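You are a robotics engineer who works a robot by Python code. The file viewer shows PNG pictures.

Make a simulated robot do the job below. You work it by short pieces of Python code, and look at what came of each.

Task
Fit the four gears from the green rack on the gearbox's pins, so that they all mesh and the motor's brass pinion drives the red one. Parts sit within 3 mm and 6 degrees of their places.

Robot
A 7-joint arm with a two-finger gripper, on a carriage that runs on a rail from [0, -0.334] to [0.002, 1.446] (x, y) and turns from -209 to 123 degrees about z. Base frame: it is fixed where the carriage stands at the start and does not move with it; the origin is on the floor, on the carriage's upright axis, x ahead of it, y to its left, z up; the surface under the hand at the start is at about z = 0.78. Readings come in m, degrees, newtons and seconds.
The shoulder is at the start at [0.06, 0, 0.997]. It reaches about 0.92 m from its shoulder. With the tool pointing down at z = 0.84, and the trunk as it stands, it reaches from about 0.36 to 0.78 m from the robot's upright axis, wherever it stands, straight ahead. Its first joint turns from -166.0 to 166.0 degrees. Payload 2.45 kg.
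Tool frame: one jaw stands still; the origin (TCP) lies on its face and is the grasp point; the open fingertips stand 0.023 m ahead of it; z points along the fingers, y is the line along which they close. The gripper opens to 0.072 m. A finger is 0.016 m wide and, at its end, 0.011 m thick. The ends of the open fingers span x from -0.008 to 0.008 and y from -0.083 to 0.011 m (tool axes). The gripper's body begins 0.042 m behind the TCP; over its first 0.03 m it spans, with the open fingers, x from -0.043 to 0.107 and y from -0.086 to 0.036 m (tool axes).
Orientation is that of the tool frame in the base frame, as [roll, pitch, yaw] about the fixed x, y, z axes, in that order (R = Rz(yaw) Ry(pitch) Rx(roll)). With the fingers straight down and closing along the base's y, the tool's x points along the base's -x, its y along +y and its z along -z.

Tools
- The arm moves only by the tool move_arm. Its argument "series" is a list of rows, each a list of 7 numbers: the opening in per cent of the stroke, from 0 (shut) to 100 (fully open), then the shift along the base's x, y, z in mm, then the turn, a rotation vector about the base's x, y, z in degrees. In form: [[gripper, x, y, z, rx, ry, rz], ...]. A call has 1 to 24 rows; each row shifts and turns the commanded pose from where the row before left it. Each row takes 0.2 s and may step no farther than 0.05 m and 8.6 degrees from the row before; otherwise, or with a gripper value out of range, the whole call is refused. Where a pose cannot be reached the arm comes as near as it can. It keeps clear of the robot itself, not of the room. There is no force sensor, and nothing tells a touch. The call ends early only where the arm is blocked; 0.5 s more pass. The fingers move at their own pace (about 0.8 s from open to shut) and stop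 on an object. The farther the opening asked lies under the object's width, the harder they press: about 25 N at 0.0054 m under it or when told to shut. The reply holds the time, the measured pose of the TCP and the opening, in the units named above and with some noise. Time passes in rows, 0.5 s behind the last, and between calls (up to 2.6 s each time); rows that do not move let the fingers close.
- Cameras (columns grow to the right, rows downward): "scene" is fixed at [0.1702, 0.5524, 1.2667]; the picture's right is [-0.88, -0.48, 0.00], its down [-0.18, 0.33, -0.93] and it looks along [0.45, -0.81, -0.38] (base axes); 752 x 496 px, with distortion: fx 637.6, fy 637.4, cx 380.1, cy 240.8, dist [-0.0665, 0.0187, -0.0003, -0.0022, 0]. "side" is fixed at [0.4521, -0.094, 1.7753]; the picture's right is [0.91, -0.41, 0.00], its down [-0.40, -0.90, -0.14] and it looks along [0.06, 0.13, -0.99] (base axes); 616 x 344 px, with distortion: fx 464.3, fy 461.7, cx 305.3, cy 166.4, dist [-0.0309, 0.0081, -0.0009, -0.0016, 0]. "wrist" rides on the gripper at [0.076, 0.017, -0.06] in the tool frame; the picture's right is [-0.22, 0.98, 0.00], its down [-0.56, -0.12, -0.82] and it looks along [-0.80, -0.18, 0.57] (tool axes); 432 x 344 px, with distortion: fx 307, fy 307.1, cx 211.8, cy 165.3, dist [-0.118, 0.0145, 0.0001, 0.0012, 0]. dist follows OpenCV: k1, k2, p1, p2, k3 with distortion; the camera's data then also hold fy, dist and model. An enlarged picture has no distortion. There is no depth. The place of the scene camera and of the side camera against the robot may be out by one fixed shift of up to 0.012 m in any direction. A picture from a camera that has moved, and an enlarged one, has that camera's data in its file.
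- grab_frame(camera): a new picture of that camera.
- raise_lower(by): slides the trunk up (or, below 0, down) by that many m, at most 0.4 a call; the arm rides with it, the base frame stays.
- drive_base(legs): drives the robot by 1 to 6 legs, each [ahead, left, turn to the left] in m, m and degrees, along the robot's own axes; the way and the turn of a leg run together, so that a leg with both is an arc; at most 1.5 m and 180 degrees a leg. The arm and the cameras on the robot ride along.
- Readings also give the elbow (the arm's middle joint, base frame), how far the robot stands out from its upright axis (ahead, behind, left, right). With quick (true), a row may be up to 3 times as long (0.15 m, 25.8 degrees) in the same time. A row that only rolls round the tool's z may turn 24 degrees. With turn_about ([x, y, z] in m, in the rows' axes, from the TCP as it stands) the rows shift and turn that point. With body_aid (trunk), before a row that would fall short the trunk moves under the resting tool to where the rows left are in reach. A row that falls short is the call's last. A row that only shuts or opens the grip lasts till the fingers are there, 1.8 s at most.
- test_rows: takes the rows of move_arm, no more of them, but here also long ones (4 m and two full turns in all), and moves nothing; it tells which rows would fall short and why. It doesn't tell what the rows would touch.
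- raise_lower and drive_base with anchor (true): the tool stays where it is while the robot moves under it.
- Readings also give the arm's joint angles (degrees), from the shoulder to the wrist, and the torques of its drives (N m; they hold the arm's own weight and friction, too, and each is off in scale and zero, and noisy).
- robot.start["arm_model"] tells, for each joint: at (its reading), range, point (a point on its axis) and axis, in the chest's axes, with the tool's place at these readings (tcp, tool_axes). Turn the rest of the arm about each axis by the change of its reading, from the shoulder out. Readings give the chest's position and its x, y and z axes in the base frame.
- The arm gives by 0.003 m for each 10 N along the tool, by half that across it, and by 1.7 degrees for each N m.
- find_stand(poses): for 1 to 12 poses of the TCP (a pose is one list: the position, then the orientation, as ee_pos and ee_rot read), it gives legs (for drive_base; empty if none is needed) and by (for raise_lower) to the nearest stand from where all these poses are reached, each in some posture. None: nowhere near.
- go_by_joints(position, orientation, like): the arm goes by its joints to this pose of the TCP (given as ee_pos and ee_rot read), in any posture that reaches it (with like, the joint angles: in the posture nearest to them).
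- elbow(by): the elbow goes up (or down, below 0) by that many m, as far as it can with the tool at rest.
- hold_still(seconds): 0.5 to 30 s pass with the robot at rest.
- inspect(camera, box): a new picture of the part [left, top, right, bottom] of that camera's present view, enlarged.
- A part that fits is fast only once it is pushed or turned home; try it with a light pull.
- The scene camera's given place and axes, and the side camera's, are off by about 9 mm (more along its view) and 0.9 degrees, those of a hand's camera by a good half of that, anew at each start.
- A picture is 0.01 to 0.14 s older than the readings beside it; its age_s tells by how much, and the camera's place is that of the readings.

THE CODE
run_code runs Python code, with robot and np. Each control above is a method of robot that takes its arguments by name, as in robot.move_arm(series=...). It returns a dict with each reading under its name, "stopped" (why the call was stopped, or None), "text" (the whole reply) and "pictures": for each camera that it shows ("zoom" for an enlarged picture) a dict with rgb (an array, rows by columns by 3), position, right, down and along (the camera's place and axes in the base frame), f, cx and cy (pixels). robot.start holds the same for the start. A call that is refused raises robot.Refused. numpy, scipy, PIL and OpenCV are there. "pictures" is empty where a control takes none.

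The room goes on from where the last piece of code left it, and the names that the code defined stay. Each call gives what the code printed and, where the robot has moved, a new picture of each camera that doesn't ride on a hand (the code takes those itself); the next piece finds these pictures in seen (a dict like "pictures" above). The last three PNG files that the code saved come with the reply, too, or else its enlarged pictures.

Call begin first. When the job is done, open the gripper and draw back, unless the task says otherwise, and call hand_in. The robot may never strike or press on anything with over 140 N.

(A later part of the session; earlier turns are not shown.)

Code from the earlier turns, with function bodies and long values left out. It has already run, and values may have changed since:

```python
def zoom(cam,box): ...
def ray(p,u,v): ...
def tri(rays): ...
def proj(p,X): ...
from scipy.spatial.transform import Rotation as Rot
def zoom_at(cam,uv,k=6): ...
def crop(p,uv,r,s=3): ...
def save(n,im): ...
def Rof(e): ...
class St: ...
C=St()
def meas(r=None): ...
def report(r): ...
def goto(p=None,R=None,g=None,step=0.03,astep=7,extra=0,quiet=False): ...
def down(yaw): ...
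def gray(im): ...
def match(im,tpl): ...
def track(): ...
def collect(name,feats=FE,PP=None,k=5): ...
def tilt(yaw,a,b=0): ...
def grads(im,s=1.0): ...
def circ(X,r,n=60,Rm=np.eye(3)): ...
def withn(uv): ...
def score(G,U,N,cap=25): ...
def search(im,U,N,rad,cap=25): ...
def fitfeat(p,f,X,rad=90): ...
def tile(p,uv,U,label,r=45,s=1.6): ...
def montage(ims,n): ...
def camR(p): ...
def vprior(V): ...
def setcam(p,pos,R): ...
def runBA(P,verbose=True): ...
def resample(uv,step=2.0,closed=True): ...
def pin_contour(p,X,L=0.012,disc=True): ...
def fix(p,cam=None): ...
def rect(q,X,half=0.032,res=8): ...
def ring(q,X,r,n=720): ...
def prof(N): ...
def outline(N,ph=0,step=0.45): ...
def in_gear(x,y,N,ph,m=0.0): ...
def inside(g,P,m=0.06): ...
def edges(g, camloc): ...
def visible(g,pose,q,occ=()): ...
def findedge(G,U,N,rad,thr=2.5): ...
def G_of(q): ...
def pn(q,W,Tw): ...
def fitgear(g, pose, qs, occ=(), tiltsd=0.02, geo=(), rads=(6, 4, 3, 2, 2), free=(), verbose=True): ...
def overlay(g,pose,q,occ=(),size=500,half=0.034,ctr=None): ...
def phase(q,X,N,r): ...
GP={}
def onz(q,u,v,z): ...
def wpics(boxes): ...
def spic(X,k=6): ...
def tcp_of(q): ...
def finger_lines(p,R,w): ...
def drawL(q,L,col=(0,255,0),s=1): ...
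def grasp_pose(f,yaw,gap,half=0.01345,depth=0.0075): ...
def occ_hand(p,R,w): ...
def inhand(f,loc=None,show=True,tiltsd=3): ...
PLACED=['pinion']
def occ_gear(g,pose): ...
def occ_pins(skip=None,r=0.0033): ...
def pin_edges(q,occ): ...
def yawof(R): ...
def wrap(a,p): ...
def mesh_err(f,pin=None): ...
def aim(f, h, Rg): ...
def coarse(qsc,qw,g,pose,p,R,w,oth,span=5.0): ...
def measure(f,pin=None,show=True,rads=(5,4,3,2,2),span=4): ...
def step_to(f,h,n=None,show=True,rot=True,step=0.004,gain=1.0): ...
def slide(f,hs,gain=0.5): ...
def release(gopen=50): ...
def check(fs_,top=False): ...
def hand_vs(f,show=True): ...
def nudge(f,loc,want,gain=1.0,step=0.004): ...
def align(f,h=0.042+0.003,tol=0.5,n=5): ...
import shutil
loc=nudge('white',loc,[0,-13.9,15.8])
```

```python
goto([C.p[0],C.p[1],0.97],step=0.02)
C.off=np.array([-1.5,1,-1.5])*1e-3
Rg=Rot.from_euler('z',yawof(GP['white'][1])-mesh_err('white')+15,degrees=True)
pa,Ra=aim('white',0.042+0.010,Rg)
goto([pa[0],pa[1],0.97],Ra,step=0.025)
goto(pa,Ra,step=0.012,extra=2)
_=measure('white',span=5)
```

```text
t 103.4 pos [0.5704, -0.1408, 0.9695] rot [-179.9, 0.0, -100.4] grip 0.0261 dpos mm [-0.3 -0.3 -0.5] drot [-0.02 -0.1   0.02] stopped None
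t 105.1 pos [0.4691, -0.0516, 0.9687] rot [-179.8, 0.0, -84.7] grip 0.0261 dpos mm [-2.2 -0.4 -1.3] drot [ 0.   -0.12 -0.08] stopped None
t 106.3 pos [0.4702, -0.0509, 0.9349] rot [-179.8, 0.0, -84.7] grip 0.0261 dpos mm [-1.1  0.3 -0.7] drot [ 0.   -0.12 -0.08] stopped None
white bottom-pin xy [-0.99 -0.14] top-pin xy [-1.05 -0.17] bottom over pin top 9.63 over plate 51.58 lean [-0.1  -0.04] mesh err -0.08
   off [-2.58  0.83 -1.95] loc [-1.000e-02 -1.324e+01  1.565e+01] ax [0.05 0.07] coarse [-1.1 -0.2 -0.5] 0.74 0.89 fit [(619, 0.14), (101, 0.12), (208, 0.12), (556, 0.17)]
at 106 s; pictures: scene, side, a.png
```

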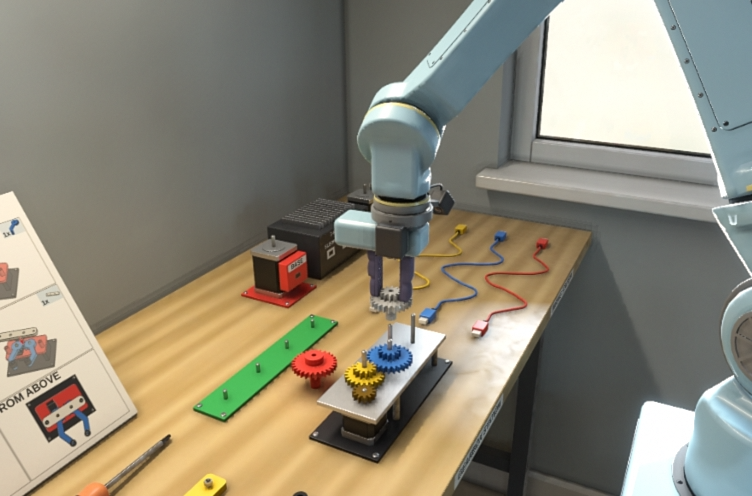

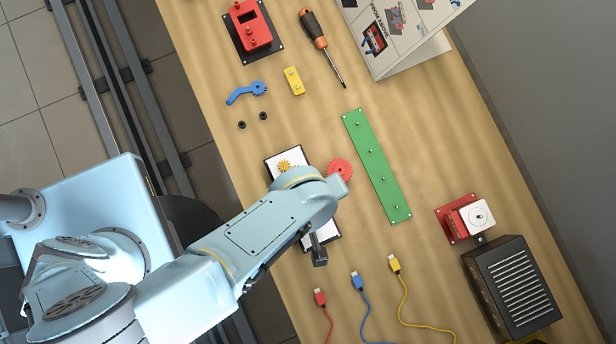

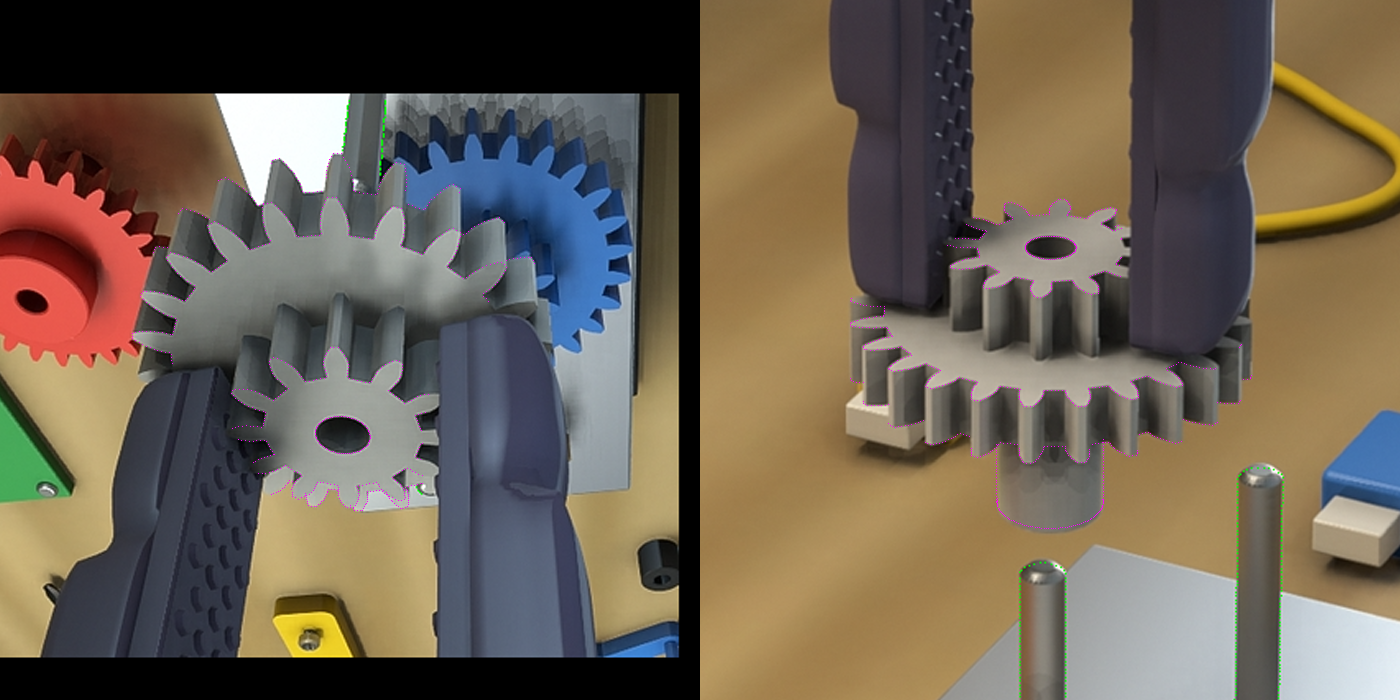

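```python
ok=align('white',h=0.042+0.0028)
if ok: print(slide('white',[0.039,0.032]))
```

```text
t 107.1 pos [0.4704, -0.0504, 0.9272] rot [-179.9, 0.0, -84.7] grip 0.0261 dpos mm [-1.8  0.7 -1.7] drot [ 0.03 -0.12 -0.16] stopped None
white bottom-pin xy [ 0.51 -0.43] top-pin xy [ 0.46 -0.45] bottom over pin top 2.82 over plate 44.77 lean [-0.07 -0.04] mesh err -0.09
   off [-1.95  0.42 -2.  ] loc [ -0.   -13.22  15.63] ax [0.08 0.02] coarse [ 0.7 -0.5 -0.1] 0.75 0.91 fit [(616, 0.15), (112, 0.12), (161, 0.1), (557, 0.15)]
t 107.6 pos [0.4703, -0.0501, 0.9274] rot [-179.9, 0.0, -84.7] grip 0.0261 dpos mm [-1.5  0.6 -1.5] drot [ 0.03 -0.12 -0.16] stopped None
white bottom-pin xy [ 0.37 -0.12] top-pin xy [ 0.31 -0.16] bottom over pin top 3.02 over plate 44.97 lean [-0.09 -0.07] mesh err -0.04
   off [-1.69  0.33 -1.82] loc [  0.   -13.24  15.64] ax [0.03 0.01] coarse [ 0.3 -0.1  0.1] 0.74 0.9 fit [(615, 0.15), (127, 0.11), (172, 0.12), (559, 0.18)]
t 108.5 pos [0.4707, -0.0516, 0.9218] rot [179.9, 0.1, -84.7] grip 0.0261 dpos mm [-0.9 -0.9 -1.1] drot [ 0.12  0.09 -0.16] stopped None
white bottom-pin xy [0.47 0.05] top-pin xy [0.5  0.05] bottom over pin top -2.77 over plate 39.18 lean [0.06 0.  ] mesh err -0.03
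   off [-1.21  0.55 -1.62] loc [  0.03 -13.19  15.61] ax [-0.03 -0.03] coarse [0.4 0.3 0.2] 0.76 0.97 fit [(617, 0.15), (156, 0.12), (140, 0.09), (568, 0.18)]
t 109.6 pos [0.4706, -0.0499, 0.9137] rot [-180.0, 0.1, -84.7] grip 0.0261 dpos mm [-0.8  0.8 -2.1] drot [ 0.12 -0.01 -0.16] stopped None
white bottom-pin xy [ 0.46 -0.09] top-pin xy [ 0.39 -0.1 ] bottom over pin top -9.98 over plate 31.97 lean [-0.11 -0.01] mesh err -0.04
   off [-1.18  0.37 -1.67] loc [ 1.000e-02 -1.323e+01  1.562e+01] ax [ 0.03 -0.04] coarse [ 0.1 -0.1 -0.1] 0.79 0.97 fit [(600, 0.17), (150, 0.13), (99, 0.2), (533, 0.17)]
True
at 110 s; pictures: scene, side, a.png
```

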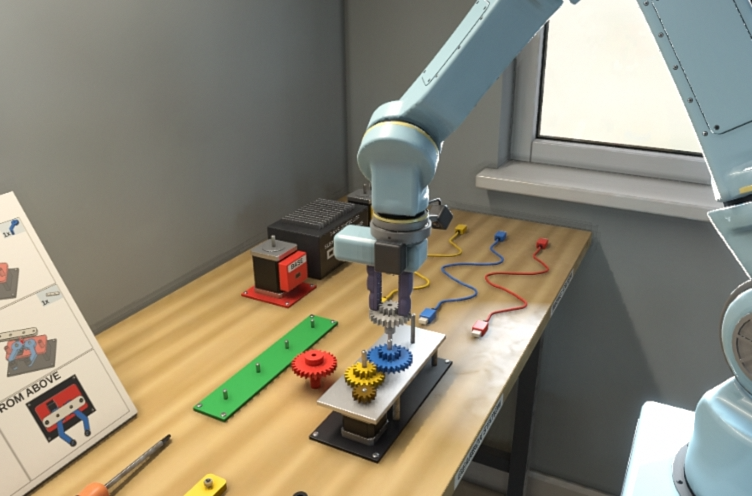

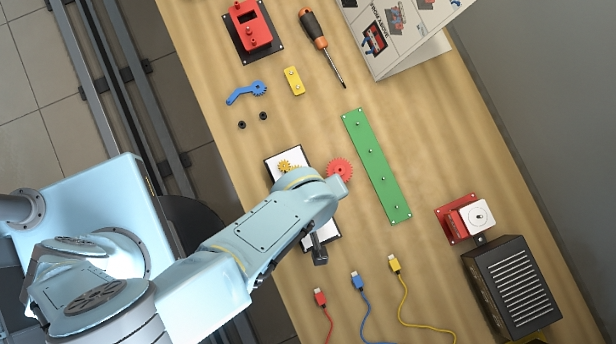

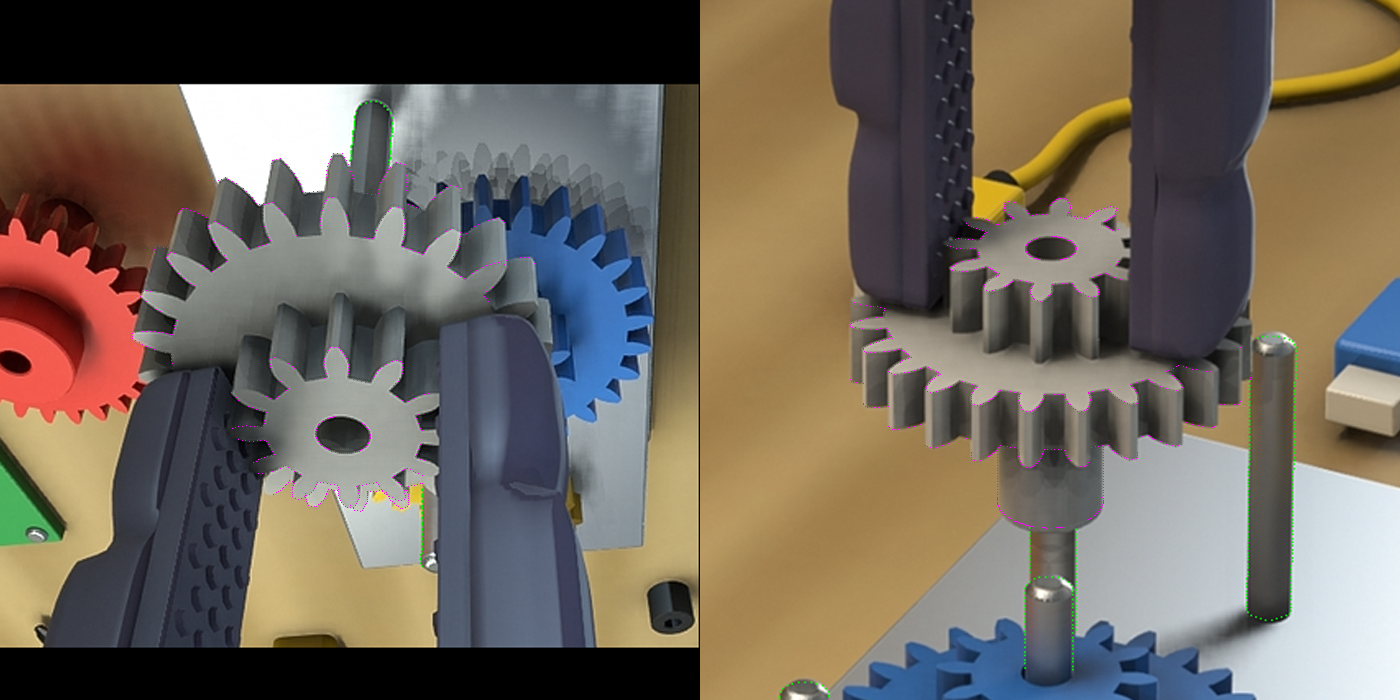

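```python
print(slide('white',[0.024,0.017,0.0115,0.007,0.0035,0.0005]))
```

```text
t 110.5 pos [0.4703, -0.0504, 0.9065] rot [-179.8, -0.1, -84.6] grip 0.0261 dpos mm [-0.9  0.2 -1.3] drot [-0.06 -0.23 -0.06] stopped None
white bottom-pin xy [-0.07  0.31] top-pin xy [-0.16  0.28] bottom over pin top -18.49 over plate 23.46 lean [-0.14 -0.04] mesh err -0.11
   off [-1.54  0.76 -2.25] loc [  0.02 -13.24  15.61] ax [-0.04  0.04] coarse [-0.4  0.4 -0.6] 0.81 0.8 fit [(625, 0.17), (103, 0.13), (48, 0.44), (585, 0.2)]
t 111.4 pos [0.4706, -0.0495, 0.9003] rot [-179.9, 0.0, -84.6] grip 0.0261 dpos mm [-0.6  1.3 -1. ] drot [ 0.03 -0.12 -0.06] stopped None
white bottom-pin xy [-0.18 -0.06] top-pin xy [-0.25 -0.12] bottom over pin top -25.11 over plate 16.84 lean [-0.11 -0.1 ] mesh err 0.01
   off [-1.64  0.49 -2.41] loc [  0.02 -13.24  15.59] ax [-0.12 -0.03] coarse [-0.1 -0.3 -0.2] 0.82 0.57 fit [(618, 0.16), (73, 0.05), (57, 0.32), (590, 0.2)]
t 112.3 pos [0.4706, -0.0514, 0.894] rot [-179.8, 0.0, -84.6] grip 0.0261 dpos mm [-0.7 -0.6 -2. ] drot [ 0.04 -0.22 -0.06] stopped None
white bottom-pin xy [-0.04 -0.12] top-pin xy [-0.05 -0.18] bottom over pin top -30.46 over plate 11.49 lean [-0.01 -0.1 ] mesh err -0.14
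   off [-1.56  0.35 -2.35] loc [ -0.05 -13.27  15.67] ax [-0.05  0.1 ] coarse [ 0.2 -0.4 -0.2] 0.82 0.45 fit [(645, 0.18), (60, 0.08), (39, 0.22), (508, 0.19)]
t 113.0 pos [0.4702, -0.0508, 0.8899] rot [-179.9, 0.0, -84.6] grip 0.0261 dpos mm [-1.1 -0.1 -1.6] drot [ 0.03 -0.12 -0.06] stopped None
white bottom-pin xy [-0.06 -0.06] top-pin xy [-0.07 -0.13] bottom over pin top -35.04 over plate 6.91 lean [-0.02 -0.11] mesh err -0.16
   off [-1.6   0.23 -2.29] loc [ -0.12 -13.31  15.79] ax [-0.01 -0.02] coarse [-0.1  0.2  0. ] 0.82 0.44 fit [(603, 0.16), (77, 0.2), (77, 0.35), (488, 0.21)]
t 113.7 pos [0.4698, -0.0504, 0.8863] rot [-179.9, 0.0, -84.6] grip 0.0261 dpos mm [-1.5  0.3 -1.8] drot [ 0.03 -0.12 -0.06] stopped None
white bottom-pin xy [-0.15 -0.  ] top-pin xy [-0.19 -0.06] bottom over pin top -37.98 over plate 3.97 lean [-0.06 -0.09] mesh err -0.03
   off [-1.75  0.35 -1.95] loc [ -0.04 -13.27  15.69] ax [-0.05  0.04] coarse [-0.2  0.   0.4] 0.79 0.48 fit [(564, 0.14), (58, 0.18), (64, 0.17), (416, 0.16)]
t 114.5 pos [0.4706, -0.05, 0.8836] rot [-179.8, 0.0, -84.6] grip 0.0261 dpos mm [-0.8  0.7 -1. ] drot [ 0.04 -0.22 -0.06] stopped None
white bottom-pin xy [-0.19  0.34] top-pin xy [-0.23  0.26] bottom over pin top -40.92 over plate 1.03 lean [-0.05 -0.12] mesh err -0.23
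   off [-1.89  0.68 -1.41] loc [ -0.08 -13.28  15.71] ax [-0.06  0.11] coarse [0.  0.1 0.3] 0.79 0.5 fit [(529, 0.14), (82, 0.38), (51, 0.08), (401, 0.18)]
True
at 114 s; pictures: scene, side, a.png
```

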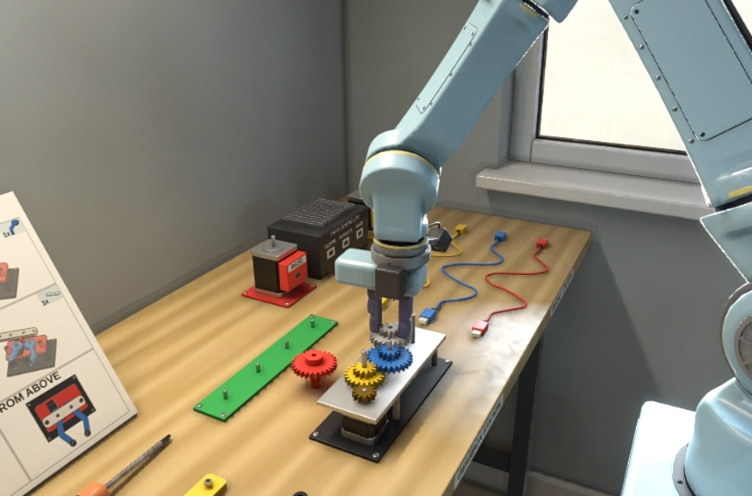

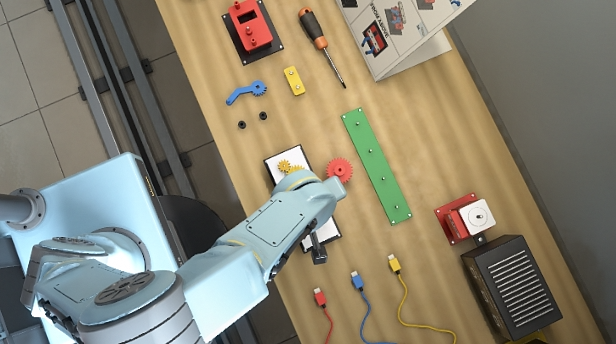

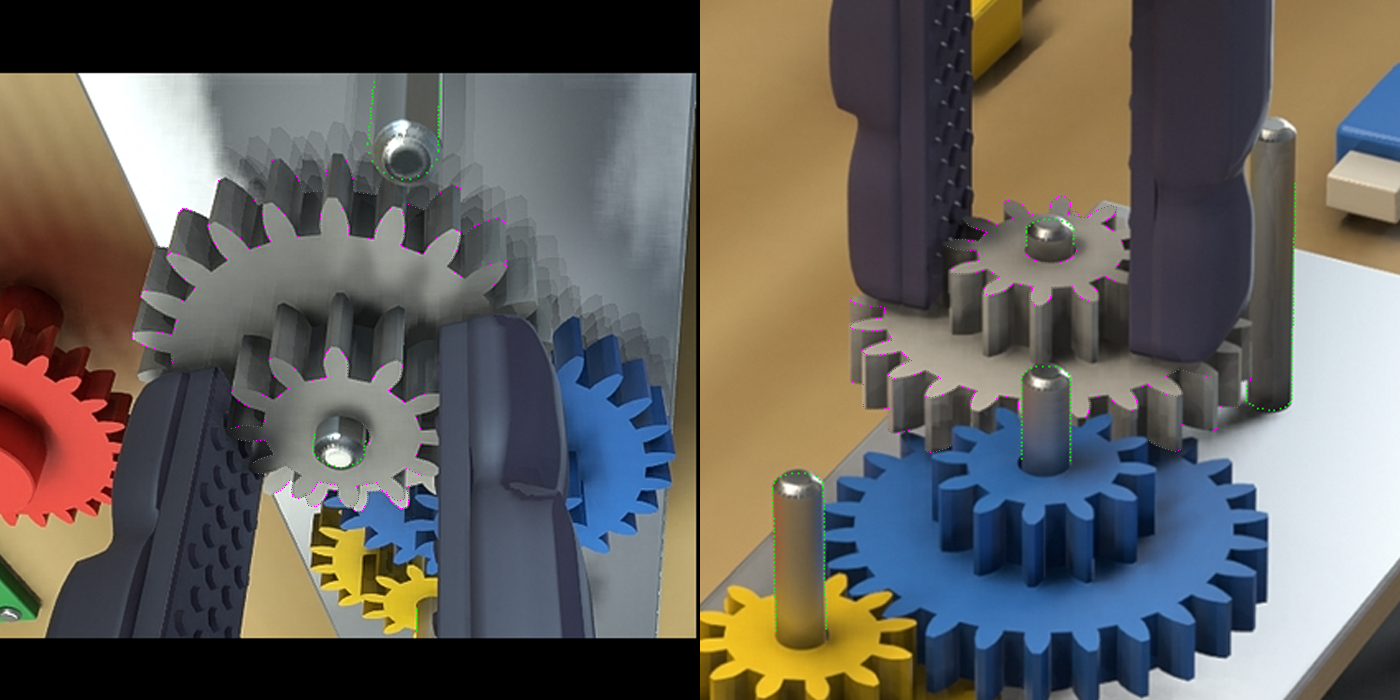

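```python
release()
PLACED.append('white')
pg,Rg=grasp_pose('red',270,0.0025,half=0.012)
goto([pg[0],pg[1],0.94],Rg,g=54)
check(['yellow','blue','white'])
shutil.copy('a.png','b.png')
C.off=np.array([-1.5,1,-2])*1e-3
goto(pg+[0,0,0.02]-C.off,Rg,step=0.015,extra=1)
loc=hand_vs('red')
```

```text
t 115.4 pos [0.4705, -0.05, 0.8836] rot [-179.8, 0.0, -84.6] grip 0.0359 dpos mm [-0.9  0.7 -1. ] drot [ 0.04 -0.22 -0.06] stopped None
t 115.9 pos [0.4679, -0.0498, 0.8832] rot [-179.8, 0.0, -84.6] grip 0.0359 dpos mm [-1.   1.1 -1.4] drot [ 0.04 -0.22 -0.06] stopped None
t 117.4 pos [0.4672, -0.0512, 0.9311] rot [-179.8, 0.0, -84.6] grip 0.0359 dpos mm [-1.7 -0.3 -3.5] drot [ 0.04 -0.22 -0.06] stopped None
t 118.7 pos [0.554, -0.0031, 0.9371] rot [179.6, -0.1, -90.2] grip 0.0389 dpos mm [-0.3  1.9 -2.9] drot [-0.1  0.4 -0.2] stopped None
yellow rel pin [-0.16 -0.09] top z 849.38 over plate 0.88 rpy [ 0.01  0.05 -5.42] mesh 0.36
blue rel pin [0.25 0.12] top z 858.34 over plate 0.84 rpy [ 0.04  0.04 -9.49] mesh 1.22
white rel pin [0.16 0.08] top z 867.16 over plate 0.66 rpy [ 0.    0.02 19.91] mesh -0.65
t 120.2 pos [0.554, -0.0045, 0.8618] rot [179.6, 0.0, -90.1] grip 0.0389 dpos mm [-1.8  1.5 -2.3] drot [ 0.   0.4 -0.1] stopped None
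tcp vis [554.32  -4.04 860.75] off [-1.44  1.99 -3.33] gear top in tool [  1.01 -14.64  34.08] coarse 0.73 med 0.18 n 738
at 120 s; pictures: scene, side, b.png, a.png
```

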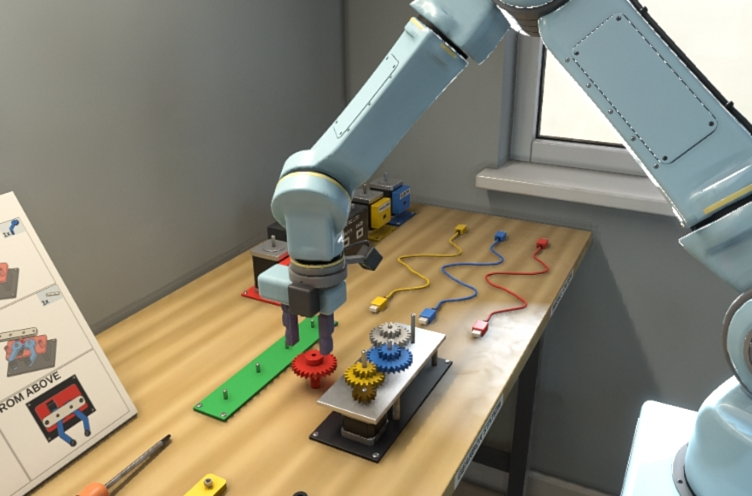

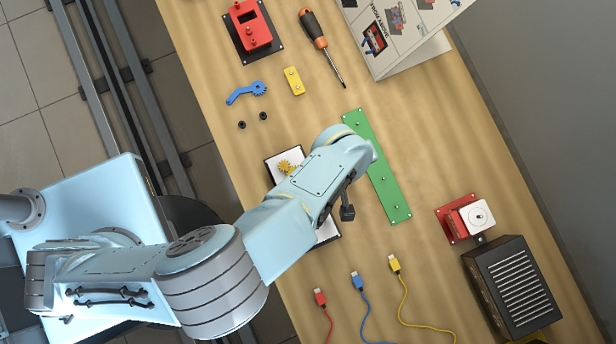

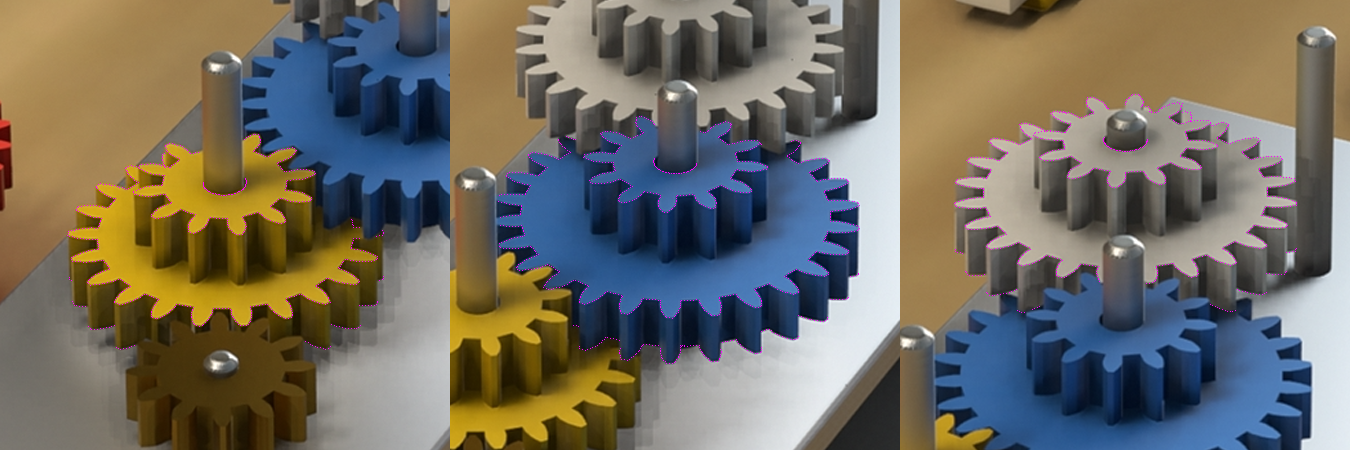

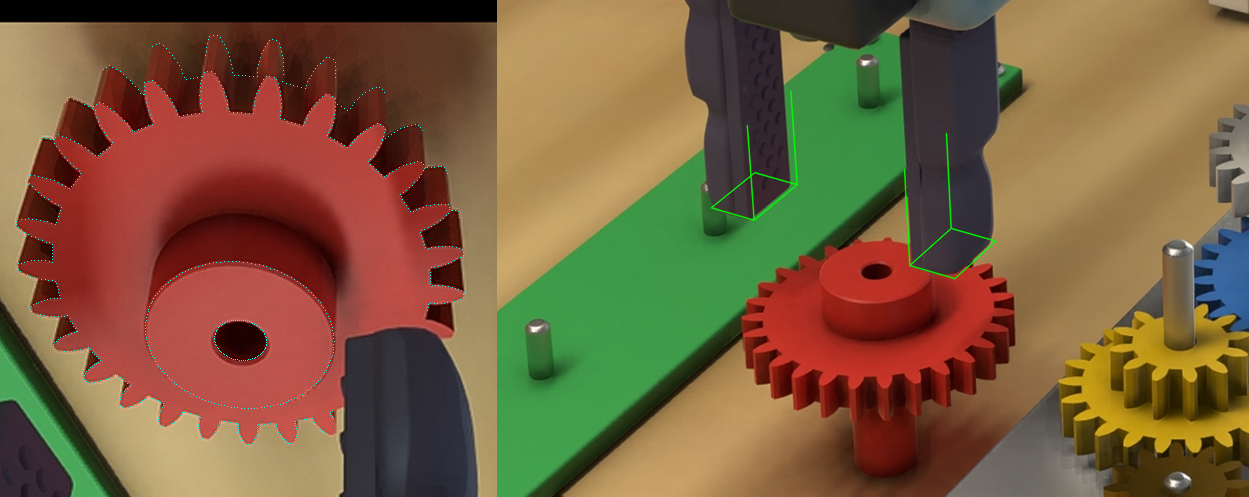

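```python
goto(R=Rot.from_rotvec([0,-0.3,0],degrees=True)*C.R,extra=1);loc=hand_vs('red')
loc=nudge('red',loc,[0,-14.7,26])
loc=nudge('red',loc,[0,-14.4,18.5])
loc=nudge('red',loc,[0,-13.0,15.8])
```

```text
t 120.7 pos [0.5542, -0.0061, 0.8606] rot [-179.9, 0.2, -90.1] grip 0.0389 dpos mm [-1.6 -0.1 -3.5] drot [ 0.2  0.2 -0.1] stopped None
tcp vis [553.93  -6.05 860.6 ] off [-1.83 -0.02 -3.48] gear top in tool [ -0.86 -14.76  34.05] coarse 0.63 med 0.18 n 693
t 121.6 pos [0.5545, -0.0042, 0.8537] rot [-179.9, 0.1, -90.1] grip 0.0389 dpos mm [-1.4  1.  -2.3] drot [ 0.1  0.2 -0.1] stopped None
tcp vis [553.9   -3.17 852.95] off [-1.97  2.   -3.08] gear top in tool [  1.93 -14.85  26.37] coarse 0.63 med 0.22 n 719
t 122.7 pos [0.5543, -0.0055, 0.8463] rot [-179.9, 0.2, -90.1] grip 0.0389 dpos mm [-2.1  1.6 -1.9] drot [ 0.2  0.2 -0.1] stopped None
tcp vis [554.19  -5.42 845.44] off [-2.16  1.69 -2.72] gear top in tool [ -0.31 -14.51  18.9 ] coarse 0.72 med 0.24 n 674
t 123.3 pos [0.557, -0.0063, 0.8427] rot [-179.9, 0.2, -90.1] grip 0.0389 dpos mm [-0.9  0.5 -2.4] drot [ 0.2  0.2 -0.1] stopped None
tcp vis [555.9   -5.61 842.55] off [-1.98  1.18 -2.51] gear top in tool [ -0.52 -12.83  16.  ] coarse 0.73 med 0.19 n 658
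at 123 s; pictures: scene, side, a.png
```

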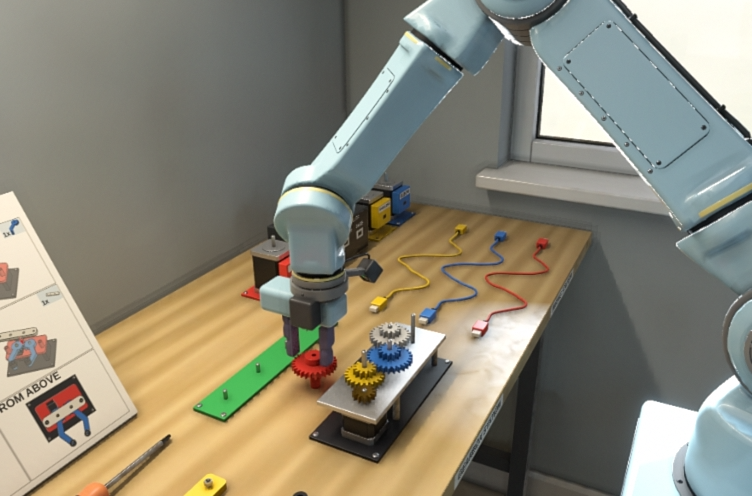

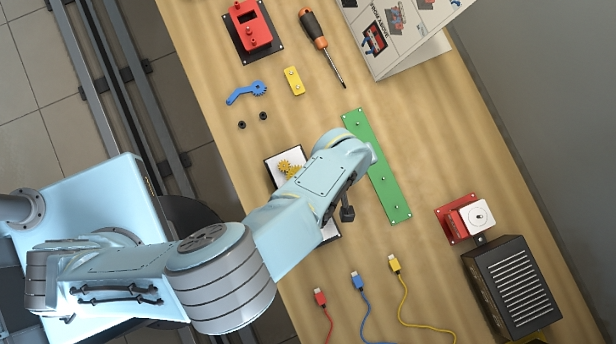

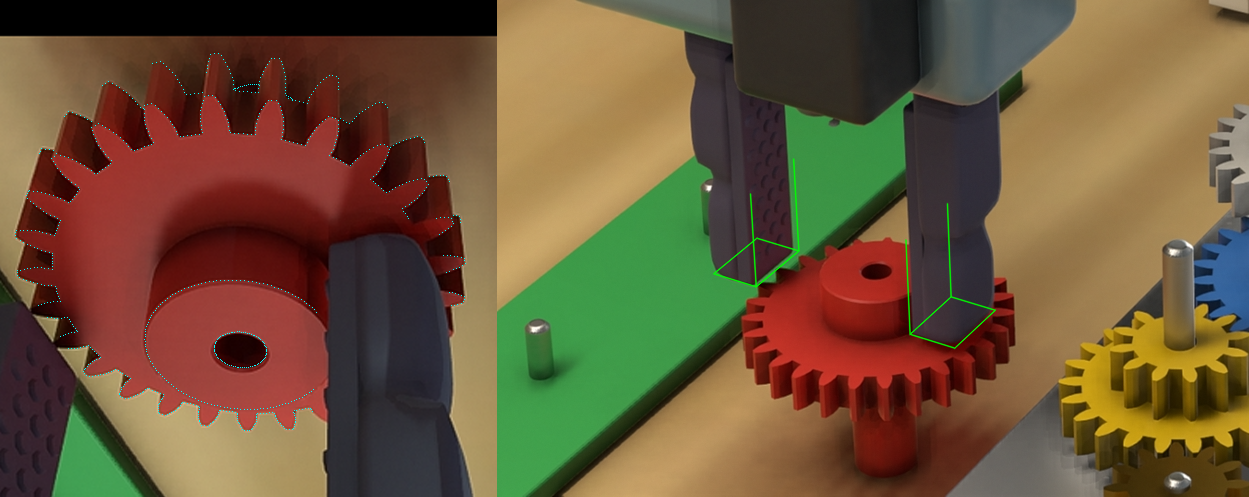

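```python
goto(g=40,extra=1); goto(g=21,extra=3)
C.loc=(np.array([loc[0]*1e-3,-0.0118,loc[2]*1e-3]),C.R.inv()*GP['red'][1])
goto(C.p+[0,0,0.014],step=0.004,extra=1)
GP['red']=inhand('red')
save('a',spic(GP['red'][0]-[0,0,0.015])['rgb'])
print(mesh_err('red'))
```

```text
t 124.0 pos [0.5561, -0.0055, 0.843] rot [-179.7, 0.0, -90.2] grip 0.029 dpos mm [-1.8  1.3 -2.1] drot [-0.  -0.  -0.2] stopped None
t 125.2 pos [0.5562, -0.0055, 0.8429] rot [-179.7, 0.0, -90.2] grip 0.0225 dpos mm [-1.7  1.3 -2.2] drot [-0.  -0.  -0.2] stopped None
t 126.3 pos [0.5558, -0.0075, 0.8569] rot [-179.7, 0.0, -90.2] grip 0.0225 dpos mm [-2.1 -0.7 -2.2] drot [-0.  -0.  -0.2] stopped None
X [567.45  -5.64 840.7 ] rpy [-0.22 -0.02  5.57] {} n [620] med [0.17] sh []
in tool [  0.03 -11.46  15.92] axis in tool (deg) [0.26 0.29]
2.5730777169241845
at 126 s; pictures: scene, side, b.png, a.png
```

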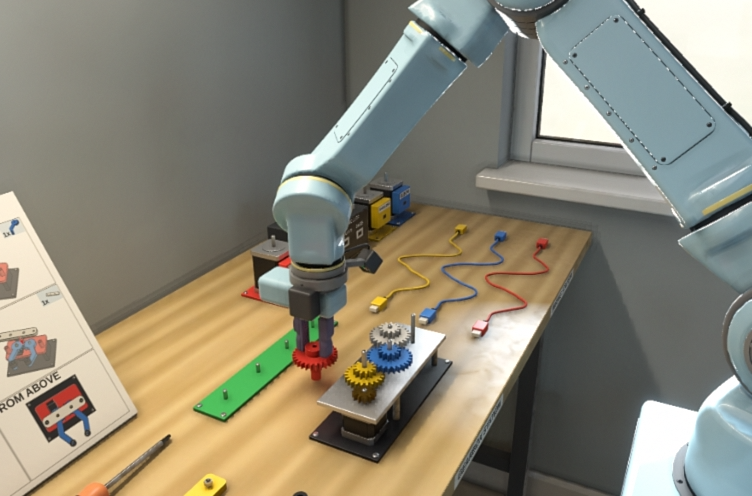

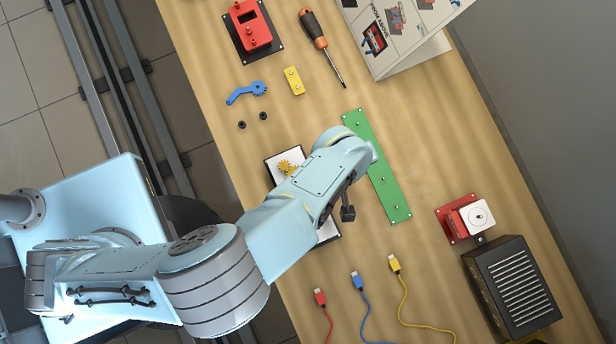

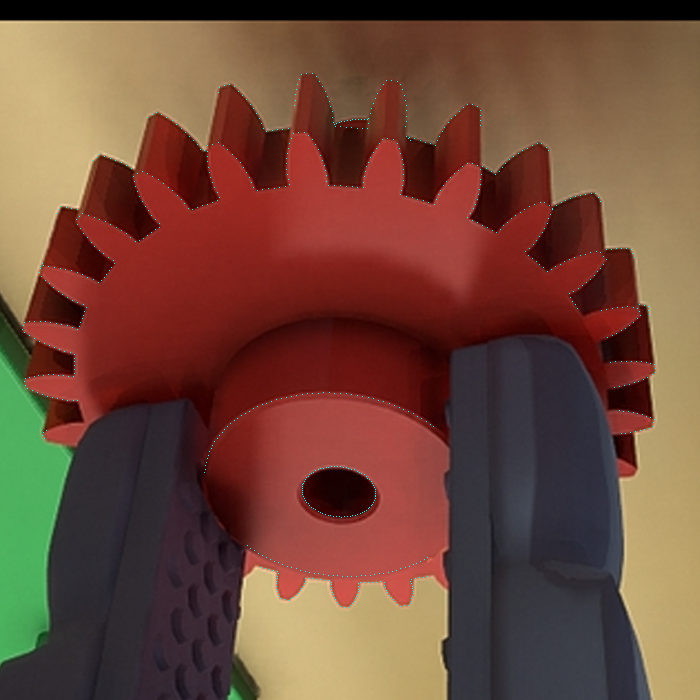

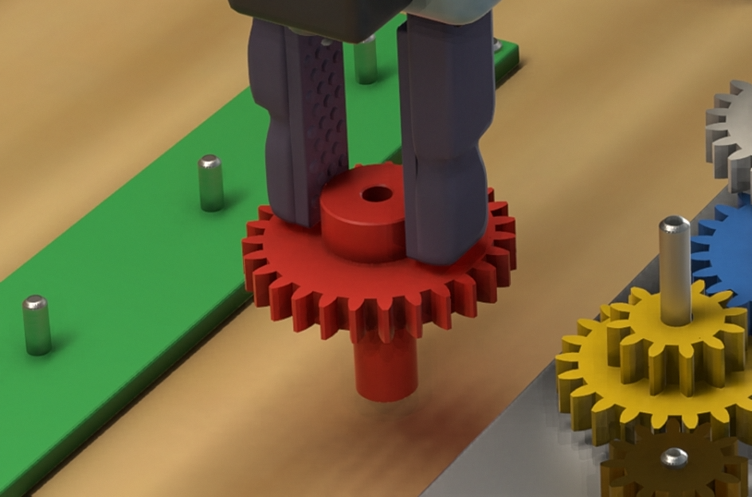

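```python
goto([C.p[0],C.p[1],0.975],step=0.02)
C.off=np.array([-1.5,1,-2])*1e-3
Rg=Rot.from_euler('z',yawof(GP['red'][1])-mesh_err('red'),degrees=True)
pa,Ra=aim('red',0.042+0.010,Rg)
goto([pa[0],pa[1],0.975],Ra,step=0.02)
goto(pa,Ra,step=0.012,extra=2)
_=measure('red',span=5)
```

```text
t 128.0 pos [0.5558, -0.0057, 0.972] rot [-179.7, 0.0, -90.2] grip 0.0225 dpos mm [-2.1  1.1 -3. ] drot [-0.  -0.  -0.2] stopped None
t 129.8 pos [0.4536, -0.0854, 0.9703] rot [-179.8, 0.3, -92.9] grip 0.0225 dpos mm [-4.9  0.5 -4.7] drot [ 0.04  0.09 -0.25] stopped None
t 130.8 pos [0.4566, -0.0843, 0.9434] rot [-179.8, 0.3, -92.9] grip 0.0225 dpos mm [-1.9  1.6 -2.6] drot [ 0.04  0.09 -0.25] stopped None
red bottom-pin xy [-1.   0.3] top-pin xy [-1.08  0.23] bottom over pin top 9.48 over plate 51.2 lean [-0.09 -0.09] mesh err -0.02
   off [-2.55  1.19 -2.83] loc [  0.02 -11.44  15.89] ax [0.26 0.18] coarse [-0.9  0.  -0.9] 0.82 0.64 fit [(585, 0.17), (50, 0.17), (140, 0.19), (578, 0.22)]
at 131 s; pictures: scene, side, a.png
```

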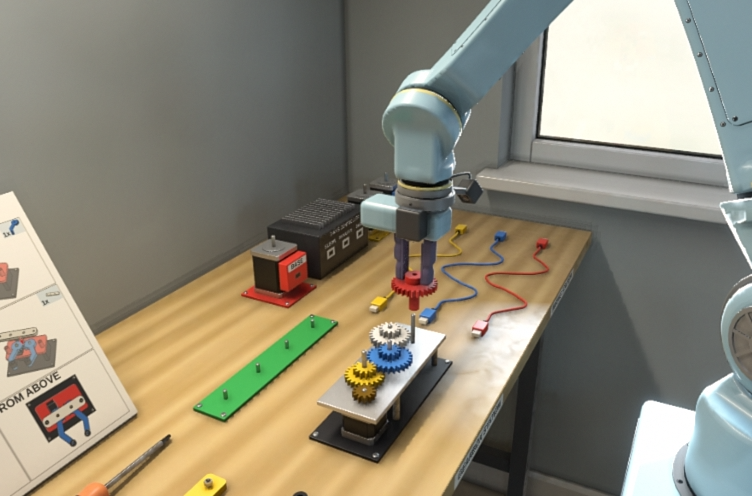

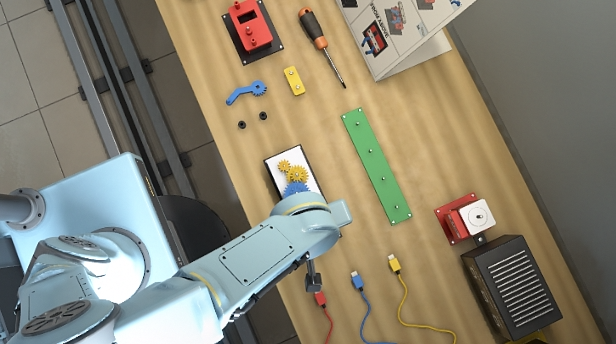

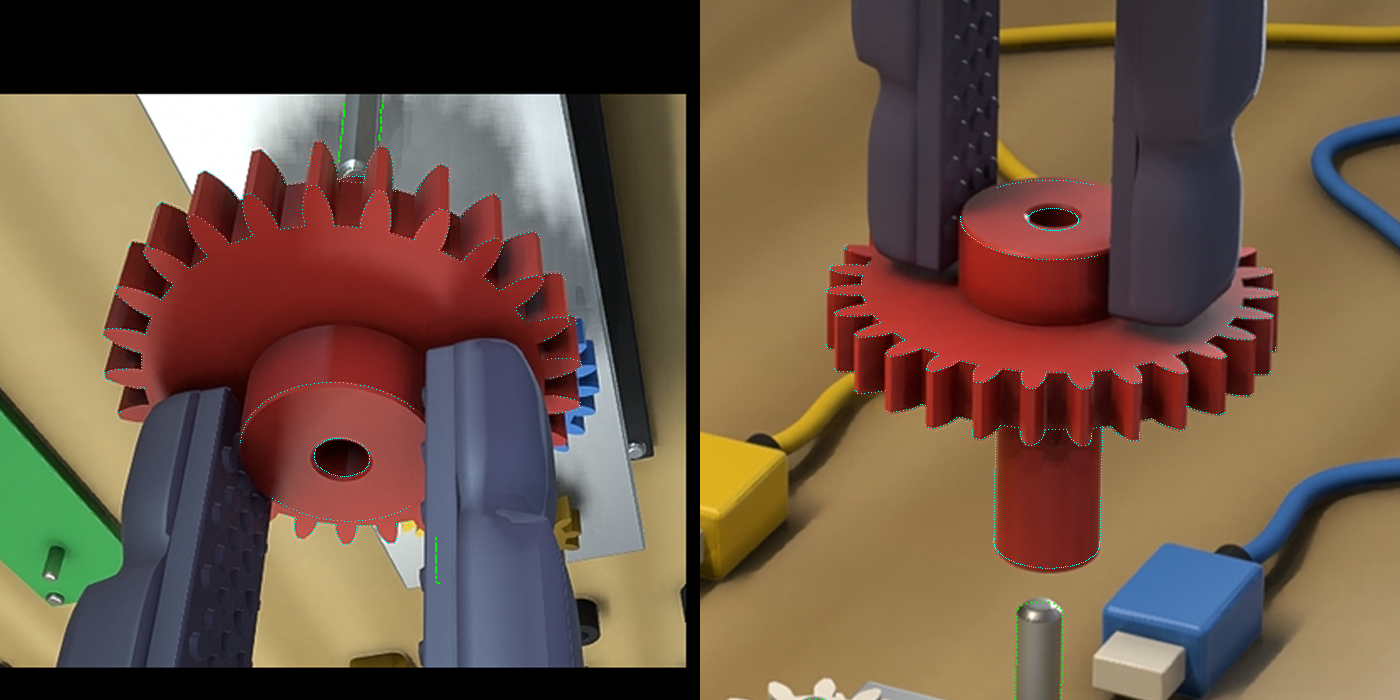

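```python
ok=align('red',h=0.042+0.003)
if ok: print(slide('red',[0.039,0.032]))
```

```text
t 131.5 pos [0.4606, -0.0857, 0.9378] rot [-179.9, 0.3, -92.9] grip 0.0225 dpos mm [ 1.1  0.4 -2. ] drot [ 0.13  0.1  -0.27] stopped None
red bottom-pin xy [ 0.86 -0.64] top-pin xy [ 0.88 -0.71] bottom over pin top 3.31 over plate 45.02 lean [ 0.03 -0.08] mesh err -0.25
   off [-1.51  0.55 -2.9 ] loc [  0.1  -11.44  15.82] ax [0.28 0.29] coarse [ 1.1 -0.8 -0. ] 0.83 0.7 fit [(559, 0.16), (81, 0.19), (168, 0.19), (554, 0.23)]
t 132.0 pos [0.4583, -0.0852, 0.9366] rot [-179.8, 0.3, -92.9] grip 0.0225 dpos mm [-0.4  0.3 -3.2] drot [ 0.13  0.   -0.28] stopped None
red bottom-pin xy [0.47 0.19] top-pin xy [0.53 0.18] bottom over pin top 2.85 over plate 44.56 lean [ 0.07 -0.02] mesh err -0.35
   off [-1.13  0.89 -3.29] loc [  0.07 -11.44  15.85] ax [0.31 0.28] coarse [ 0.5  0.4 -0.4] 0.81 0.69 fit [(558, 0.15), (50, 0.29), (168, 0.18), (559, 0.23)]
t 132.5 pos [0.4582, -0.0859, 0.9379] rot [-179.8, 0.3, -92.9] grip 0.0225 dpos mm [-0.1 -0.2 -2.3] drot [ 0.13  0.   -0.28] stopped None
red bottom-pin xy [-0.37  0.08] top-pin xy [-0.43  0.08] bottom over pin top 4.05 over plate 45.76 lean [-0.08  0.01] mesh err -0.14
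   off [-1.71  0.93 -2.57] loc [  0.07 -11.43  15.84] ax [0.25 0.24] coarse [-0.4 -0.1  0.7] 0.81 0.69 fit [(574, 0.17), (58, 0.34), (163, 0.12), (573, 0.21)]
t 133.6 pos [0.4572, -0.0859, 0.9302] rot [-179.8, 0.3, -92.9] grip 0.0225 dpos mm [-1.3 -0.2 -3.2] drot [ 0.13  0.   -0.28] stopped None
red bottom-pin xy [-0.24 -0.13] top-pin xy [-0.21 -0.09] bottom over pin top -3.93 over plate 37.78 lean [0.04 0.04] mesh err -0.31
   off [-1.65  0.83 -3.76] loc [  0.08 -11.44  15.84] ax [0.3  0.22] coarse [ 0.2 -0.1 -1.2] 0.82 0.71 fit [(561, 0.16), (57, 0.15), (129, 0.18), (556, 0.23)]
t 134.3 pos [0.4559, -0.0853, 0.9247] rot [-179.4, 0.2, -92.8] grip 0.0225 dpos mm [-2.7  0.4 -3. ] drot [ 0.01 -0.39 -0.18] stopped None
red bottom-pin xy [-0.26 -0.24] top-pin xy [-0.55 -0.18] bottom over pin top -8.79 over plate 32.92 lean [-0.36  0.07] mesh err -0.36
   off [-2.25  0.62 -2.8 ] loc [ -0.   -11.49  15.94] ax [0.25 0.14] coarse [-0.6  0.   0.9] 0.82 0.8 fit [(563, 0.17), (102, 0.1), (111, 0.11), (562, 0.29)]
True
at 134 s; pictures: scene, side, a.png
```

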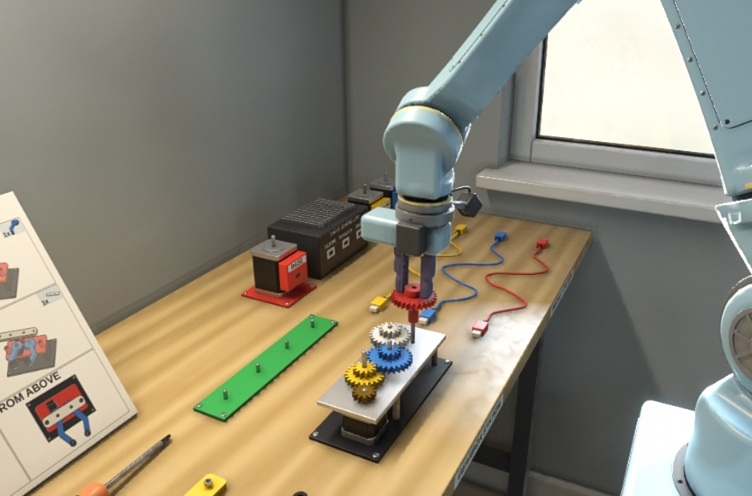

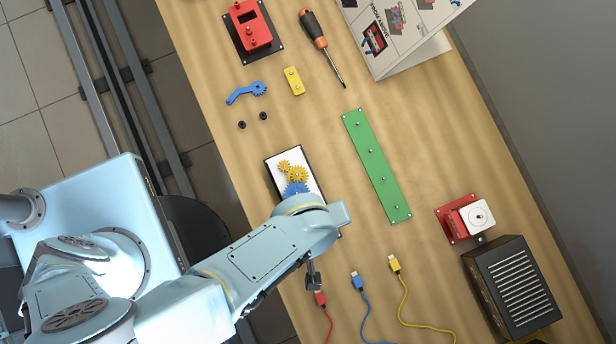

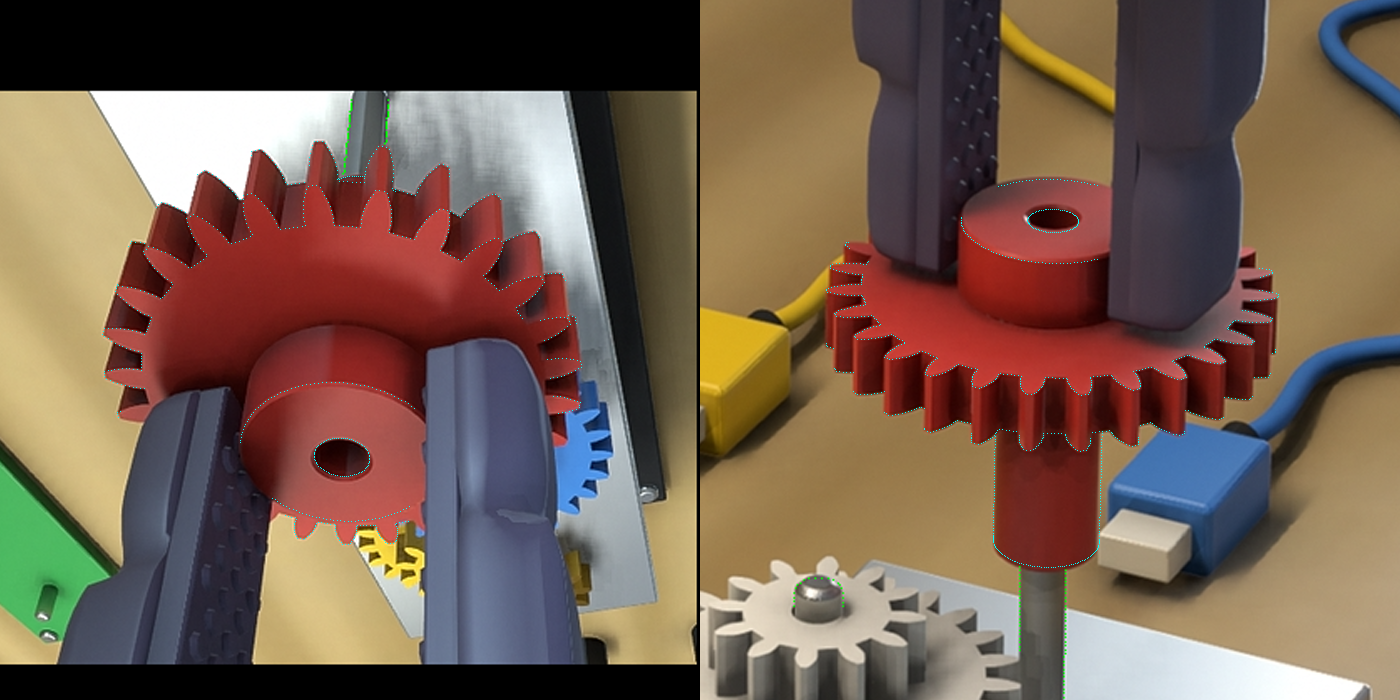

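```python
print(slide('red',[0.025,0.018,0.012],gain=0.3))
```

```text
t 135.2 pos [0.4564, -0.084, 0.9167] rot [-179.8, 0.3, -92.8] grip 0.0225 dpos mm [-2.3  1.6 -3. ] drot [ 0.13  0.   -0.18] stopped None
red bottom-pin xy [-0.22 -0.04] top-pin xy [-0.24 -0.14] bottom over pin top -17.25 over plate 24.46 lean [-0.03 -0.12] mesh err -0.28
   off [-1.92  0.53 -3.28] loc [-1.000e-02 -1.148e+01  1.594e+01] ax [0.21 0.17] coarse [ 0.3  0.  -0.4] 0.84 0.82 fit [(548, 0.18), (65, 0.06), (76, 0.07), (554, 0.22)]
t 136.1 pos [0.4562, -0.086, 0.9096] rot [-179.8, 0.3, -92.8] grip 0.0225 dpos mm [-2.6 -0.4 -3.7] drot [ 0.13  0.   -0.18] stopped None
red bottom-pin xy [-0.15 -0.32] top-pin xy [-0.14 -0.36] bottom over pin top -24.28 over plate 17.43 lean [ 0.01 -0.05] mesh err -0.29
   off [-1.87  0.33 -3.86] loc [ 1.000e-02 -1.147e+01  1.593e+01] ax [0.26 0.19] coarse [ 0.1 -0.2 -0.6] 0.83 0.87 fit [(561, 0.18), (32, 0.13), (36, 0.16), (578, 0.22)]
t 136.8 pos [0.4577, -0.0857, 0.9046] rot [-179.8, 0.3, -92.8] grip 0.0225 dpos mm [-1.1 -0.2 -3.3] drot [ 0.13  0.   -0.18] stopped None
red bottom-pin xy [-0.02 -0.33] top-pin xy [-0.05 -0.34] bottom over pin top -29.46 over plate 12.26 lean [-0.04 -0.02] mesh err -0.25
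   off [-1.84  0.25 -3.61] loc [  0.02 -11.48  15.93] ax [0.26 0.2 ] coarse [ 0.2 -0.2  0.2] 0.83 0.83 fit [(527, 0.16), (45, 0.32), (11, 0.58), (586, 0.25)]
True
at 137 s; pictures: scene, side, a.png
```

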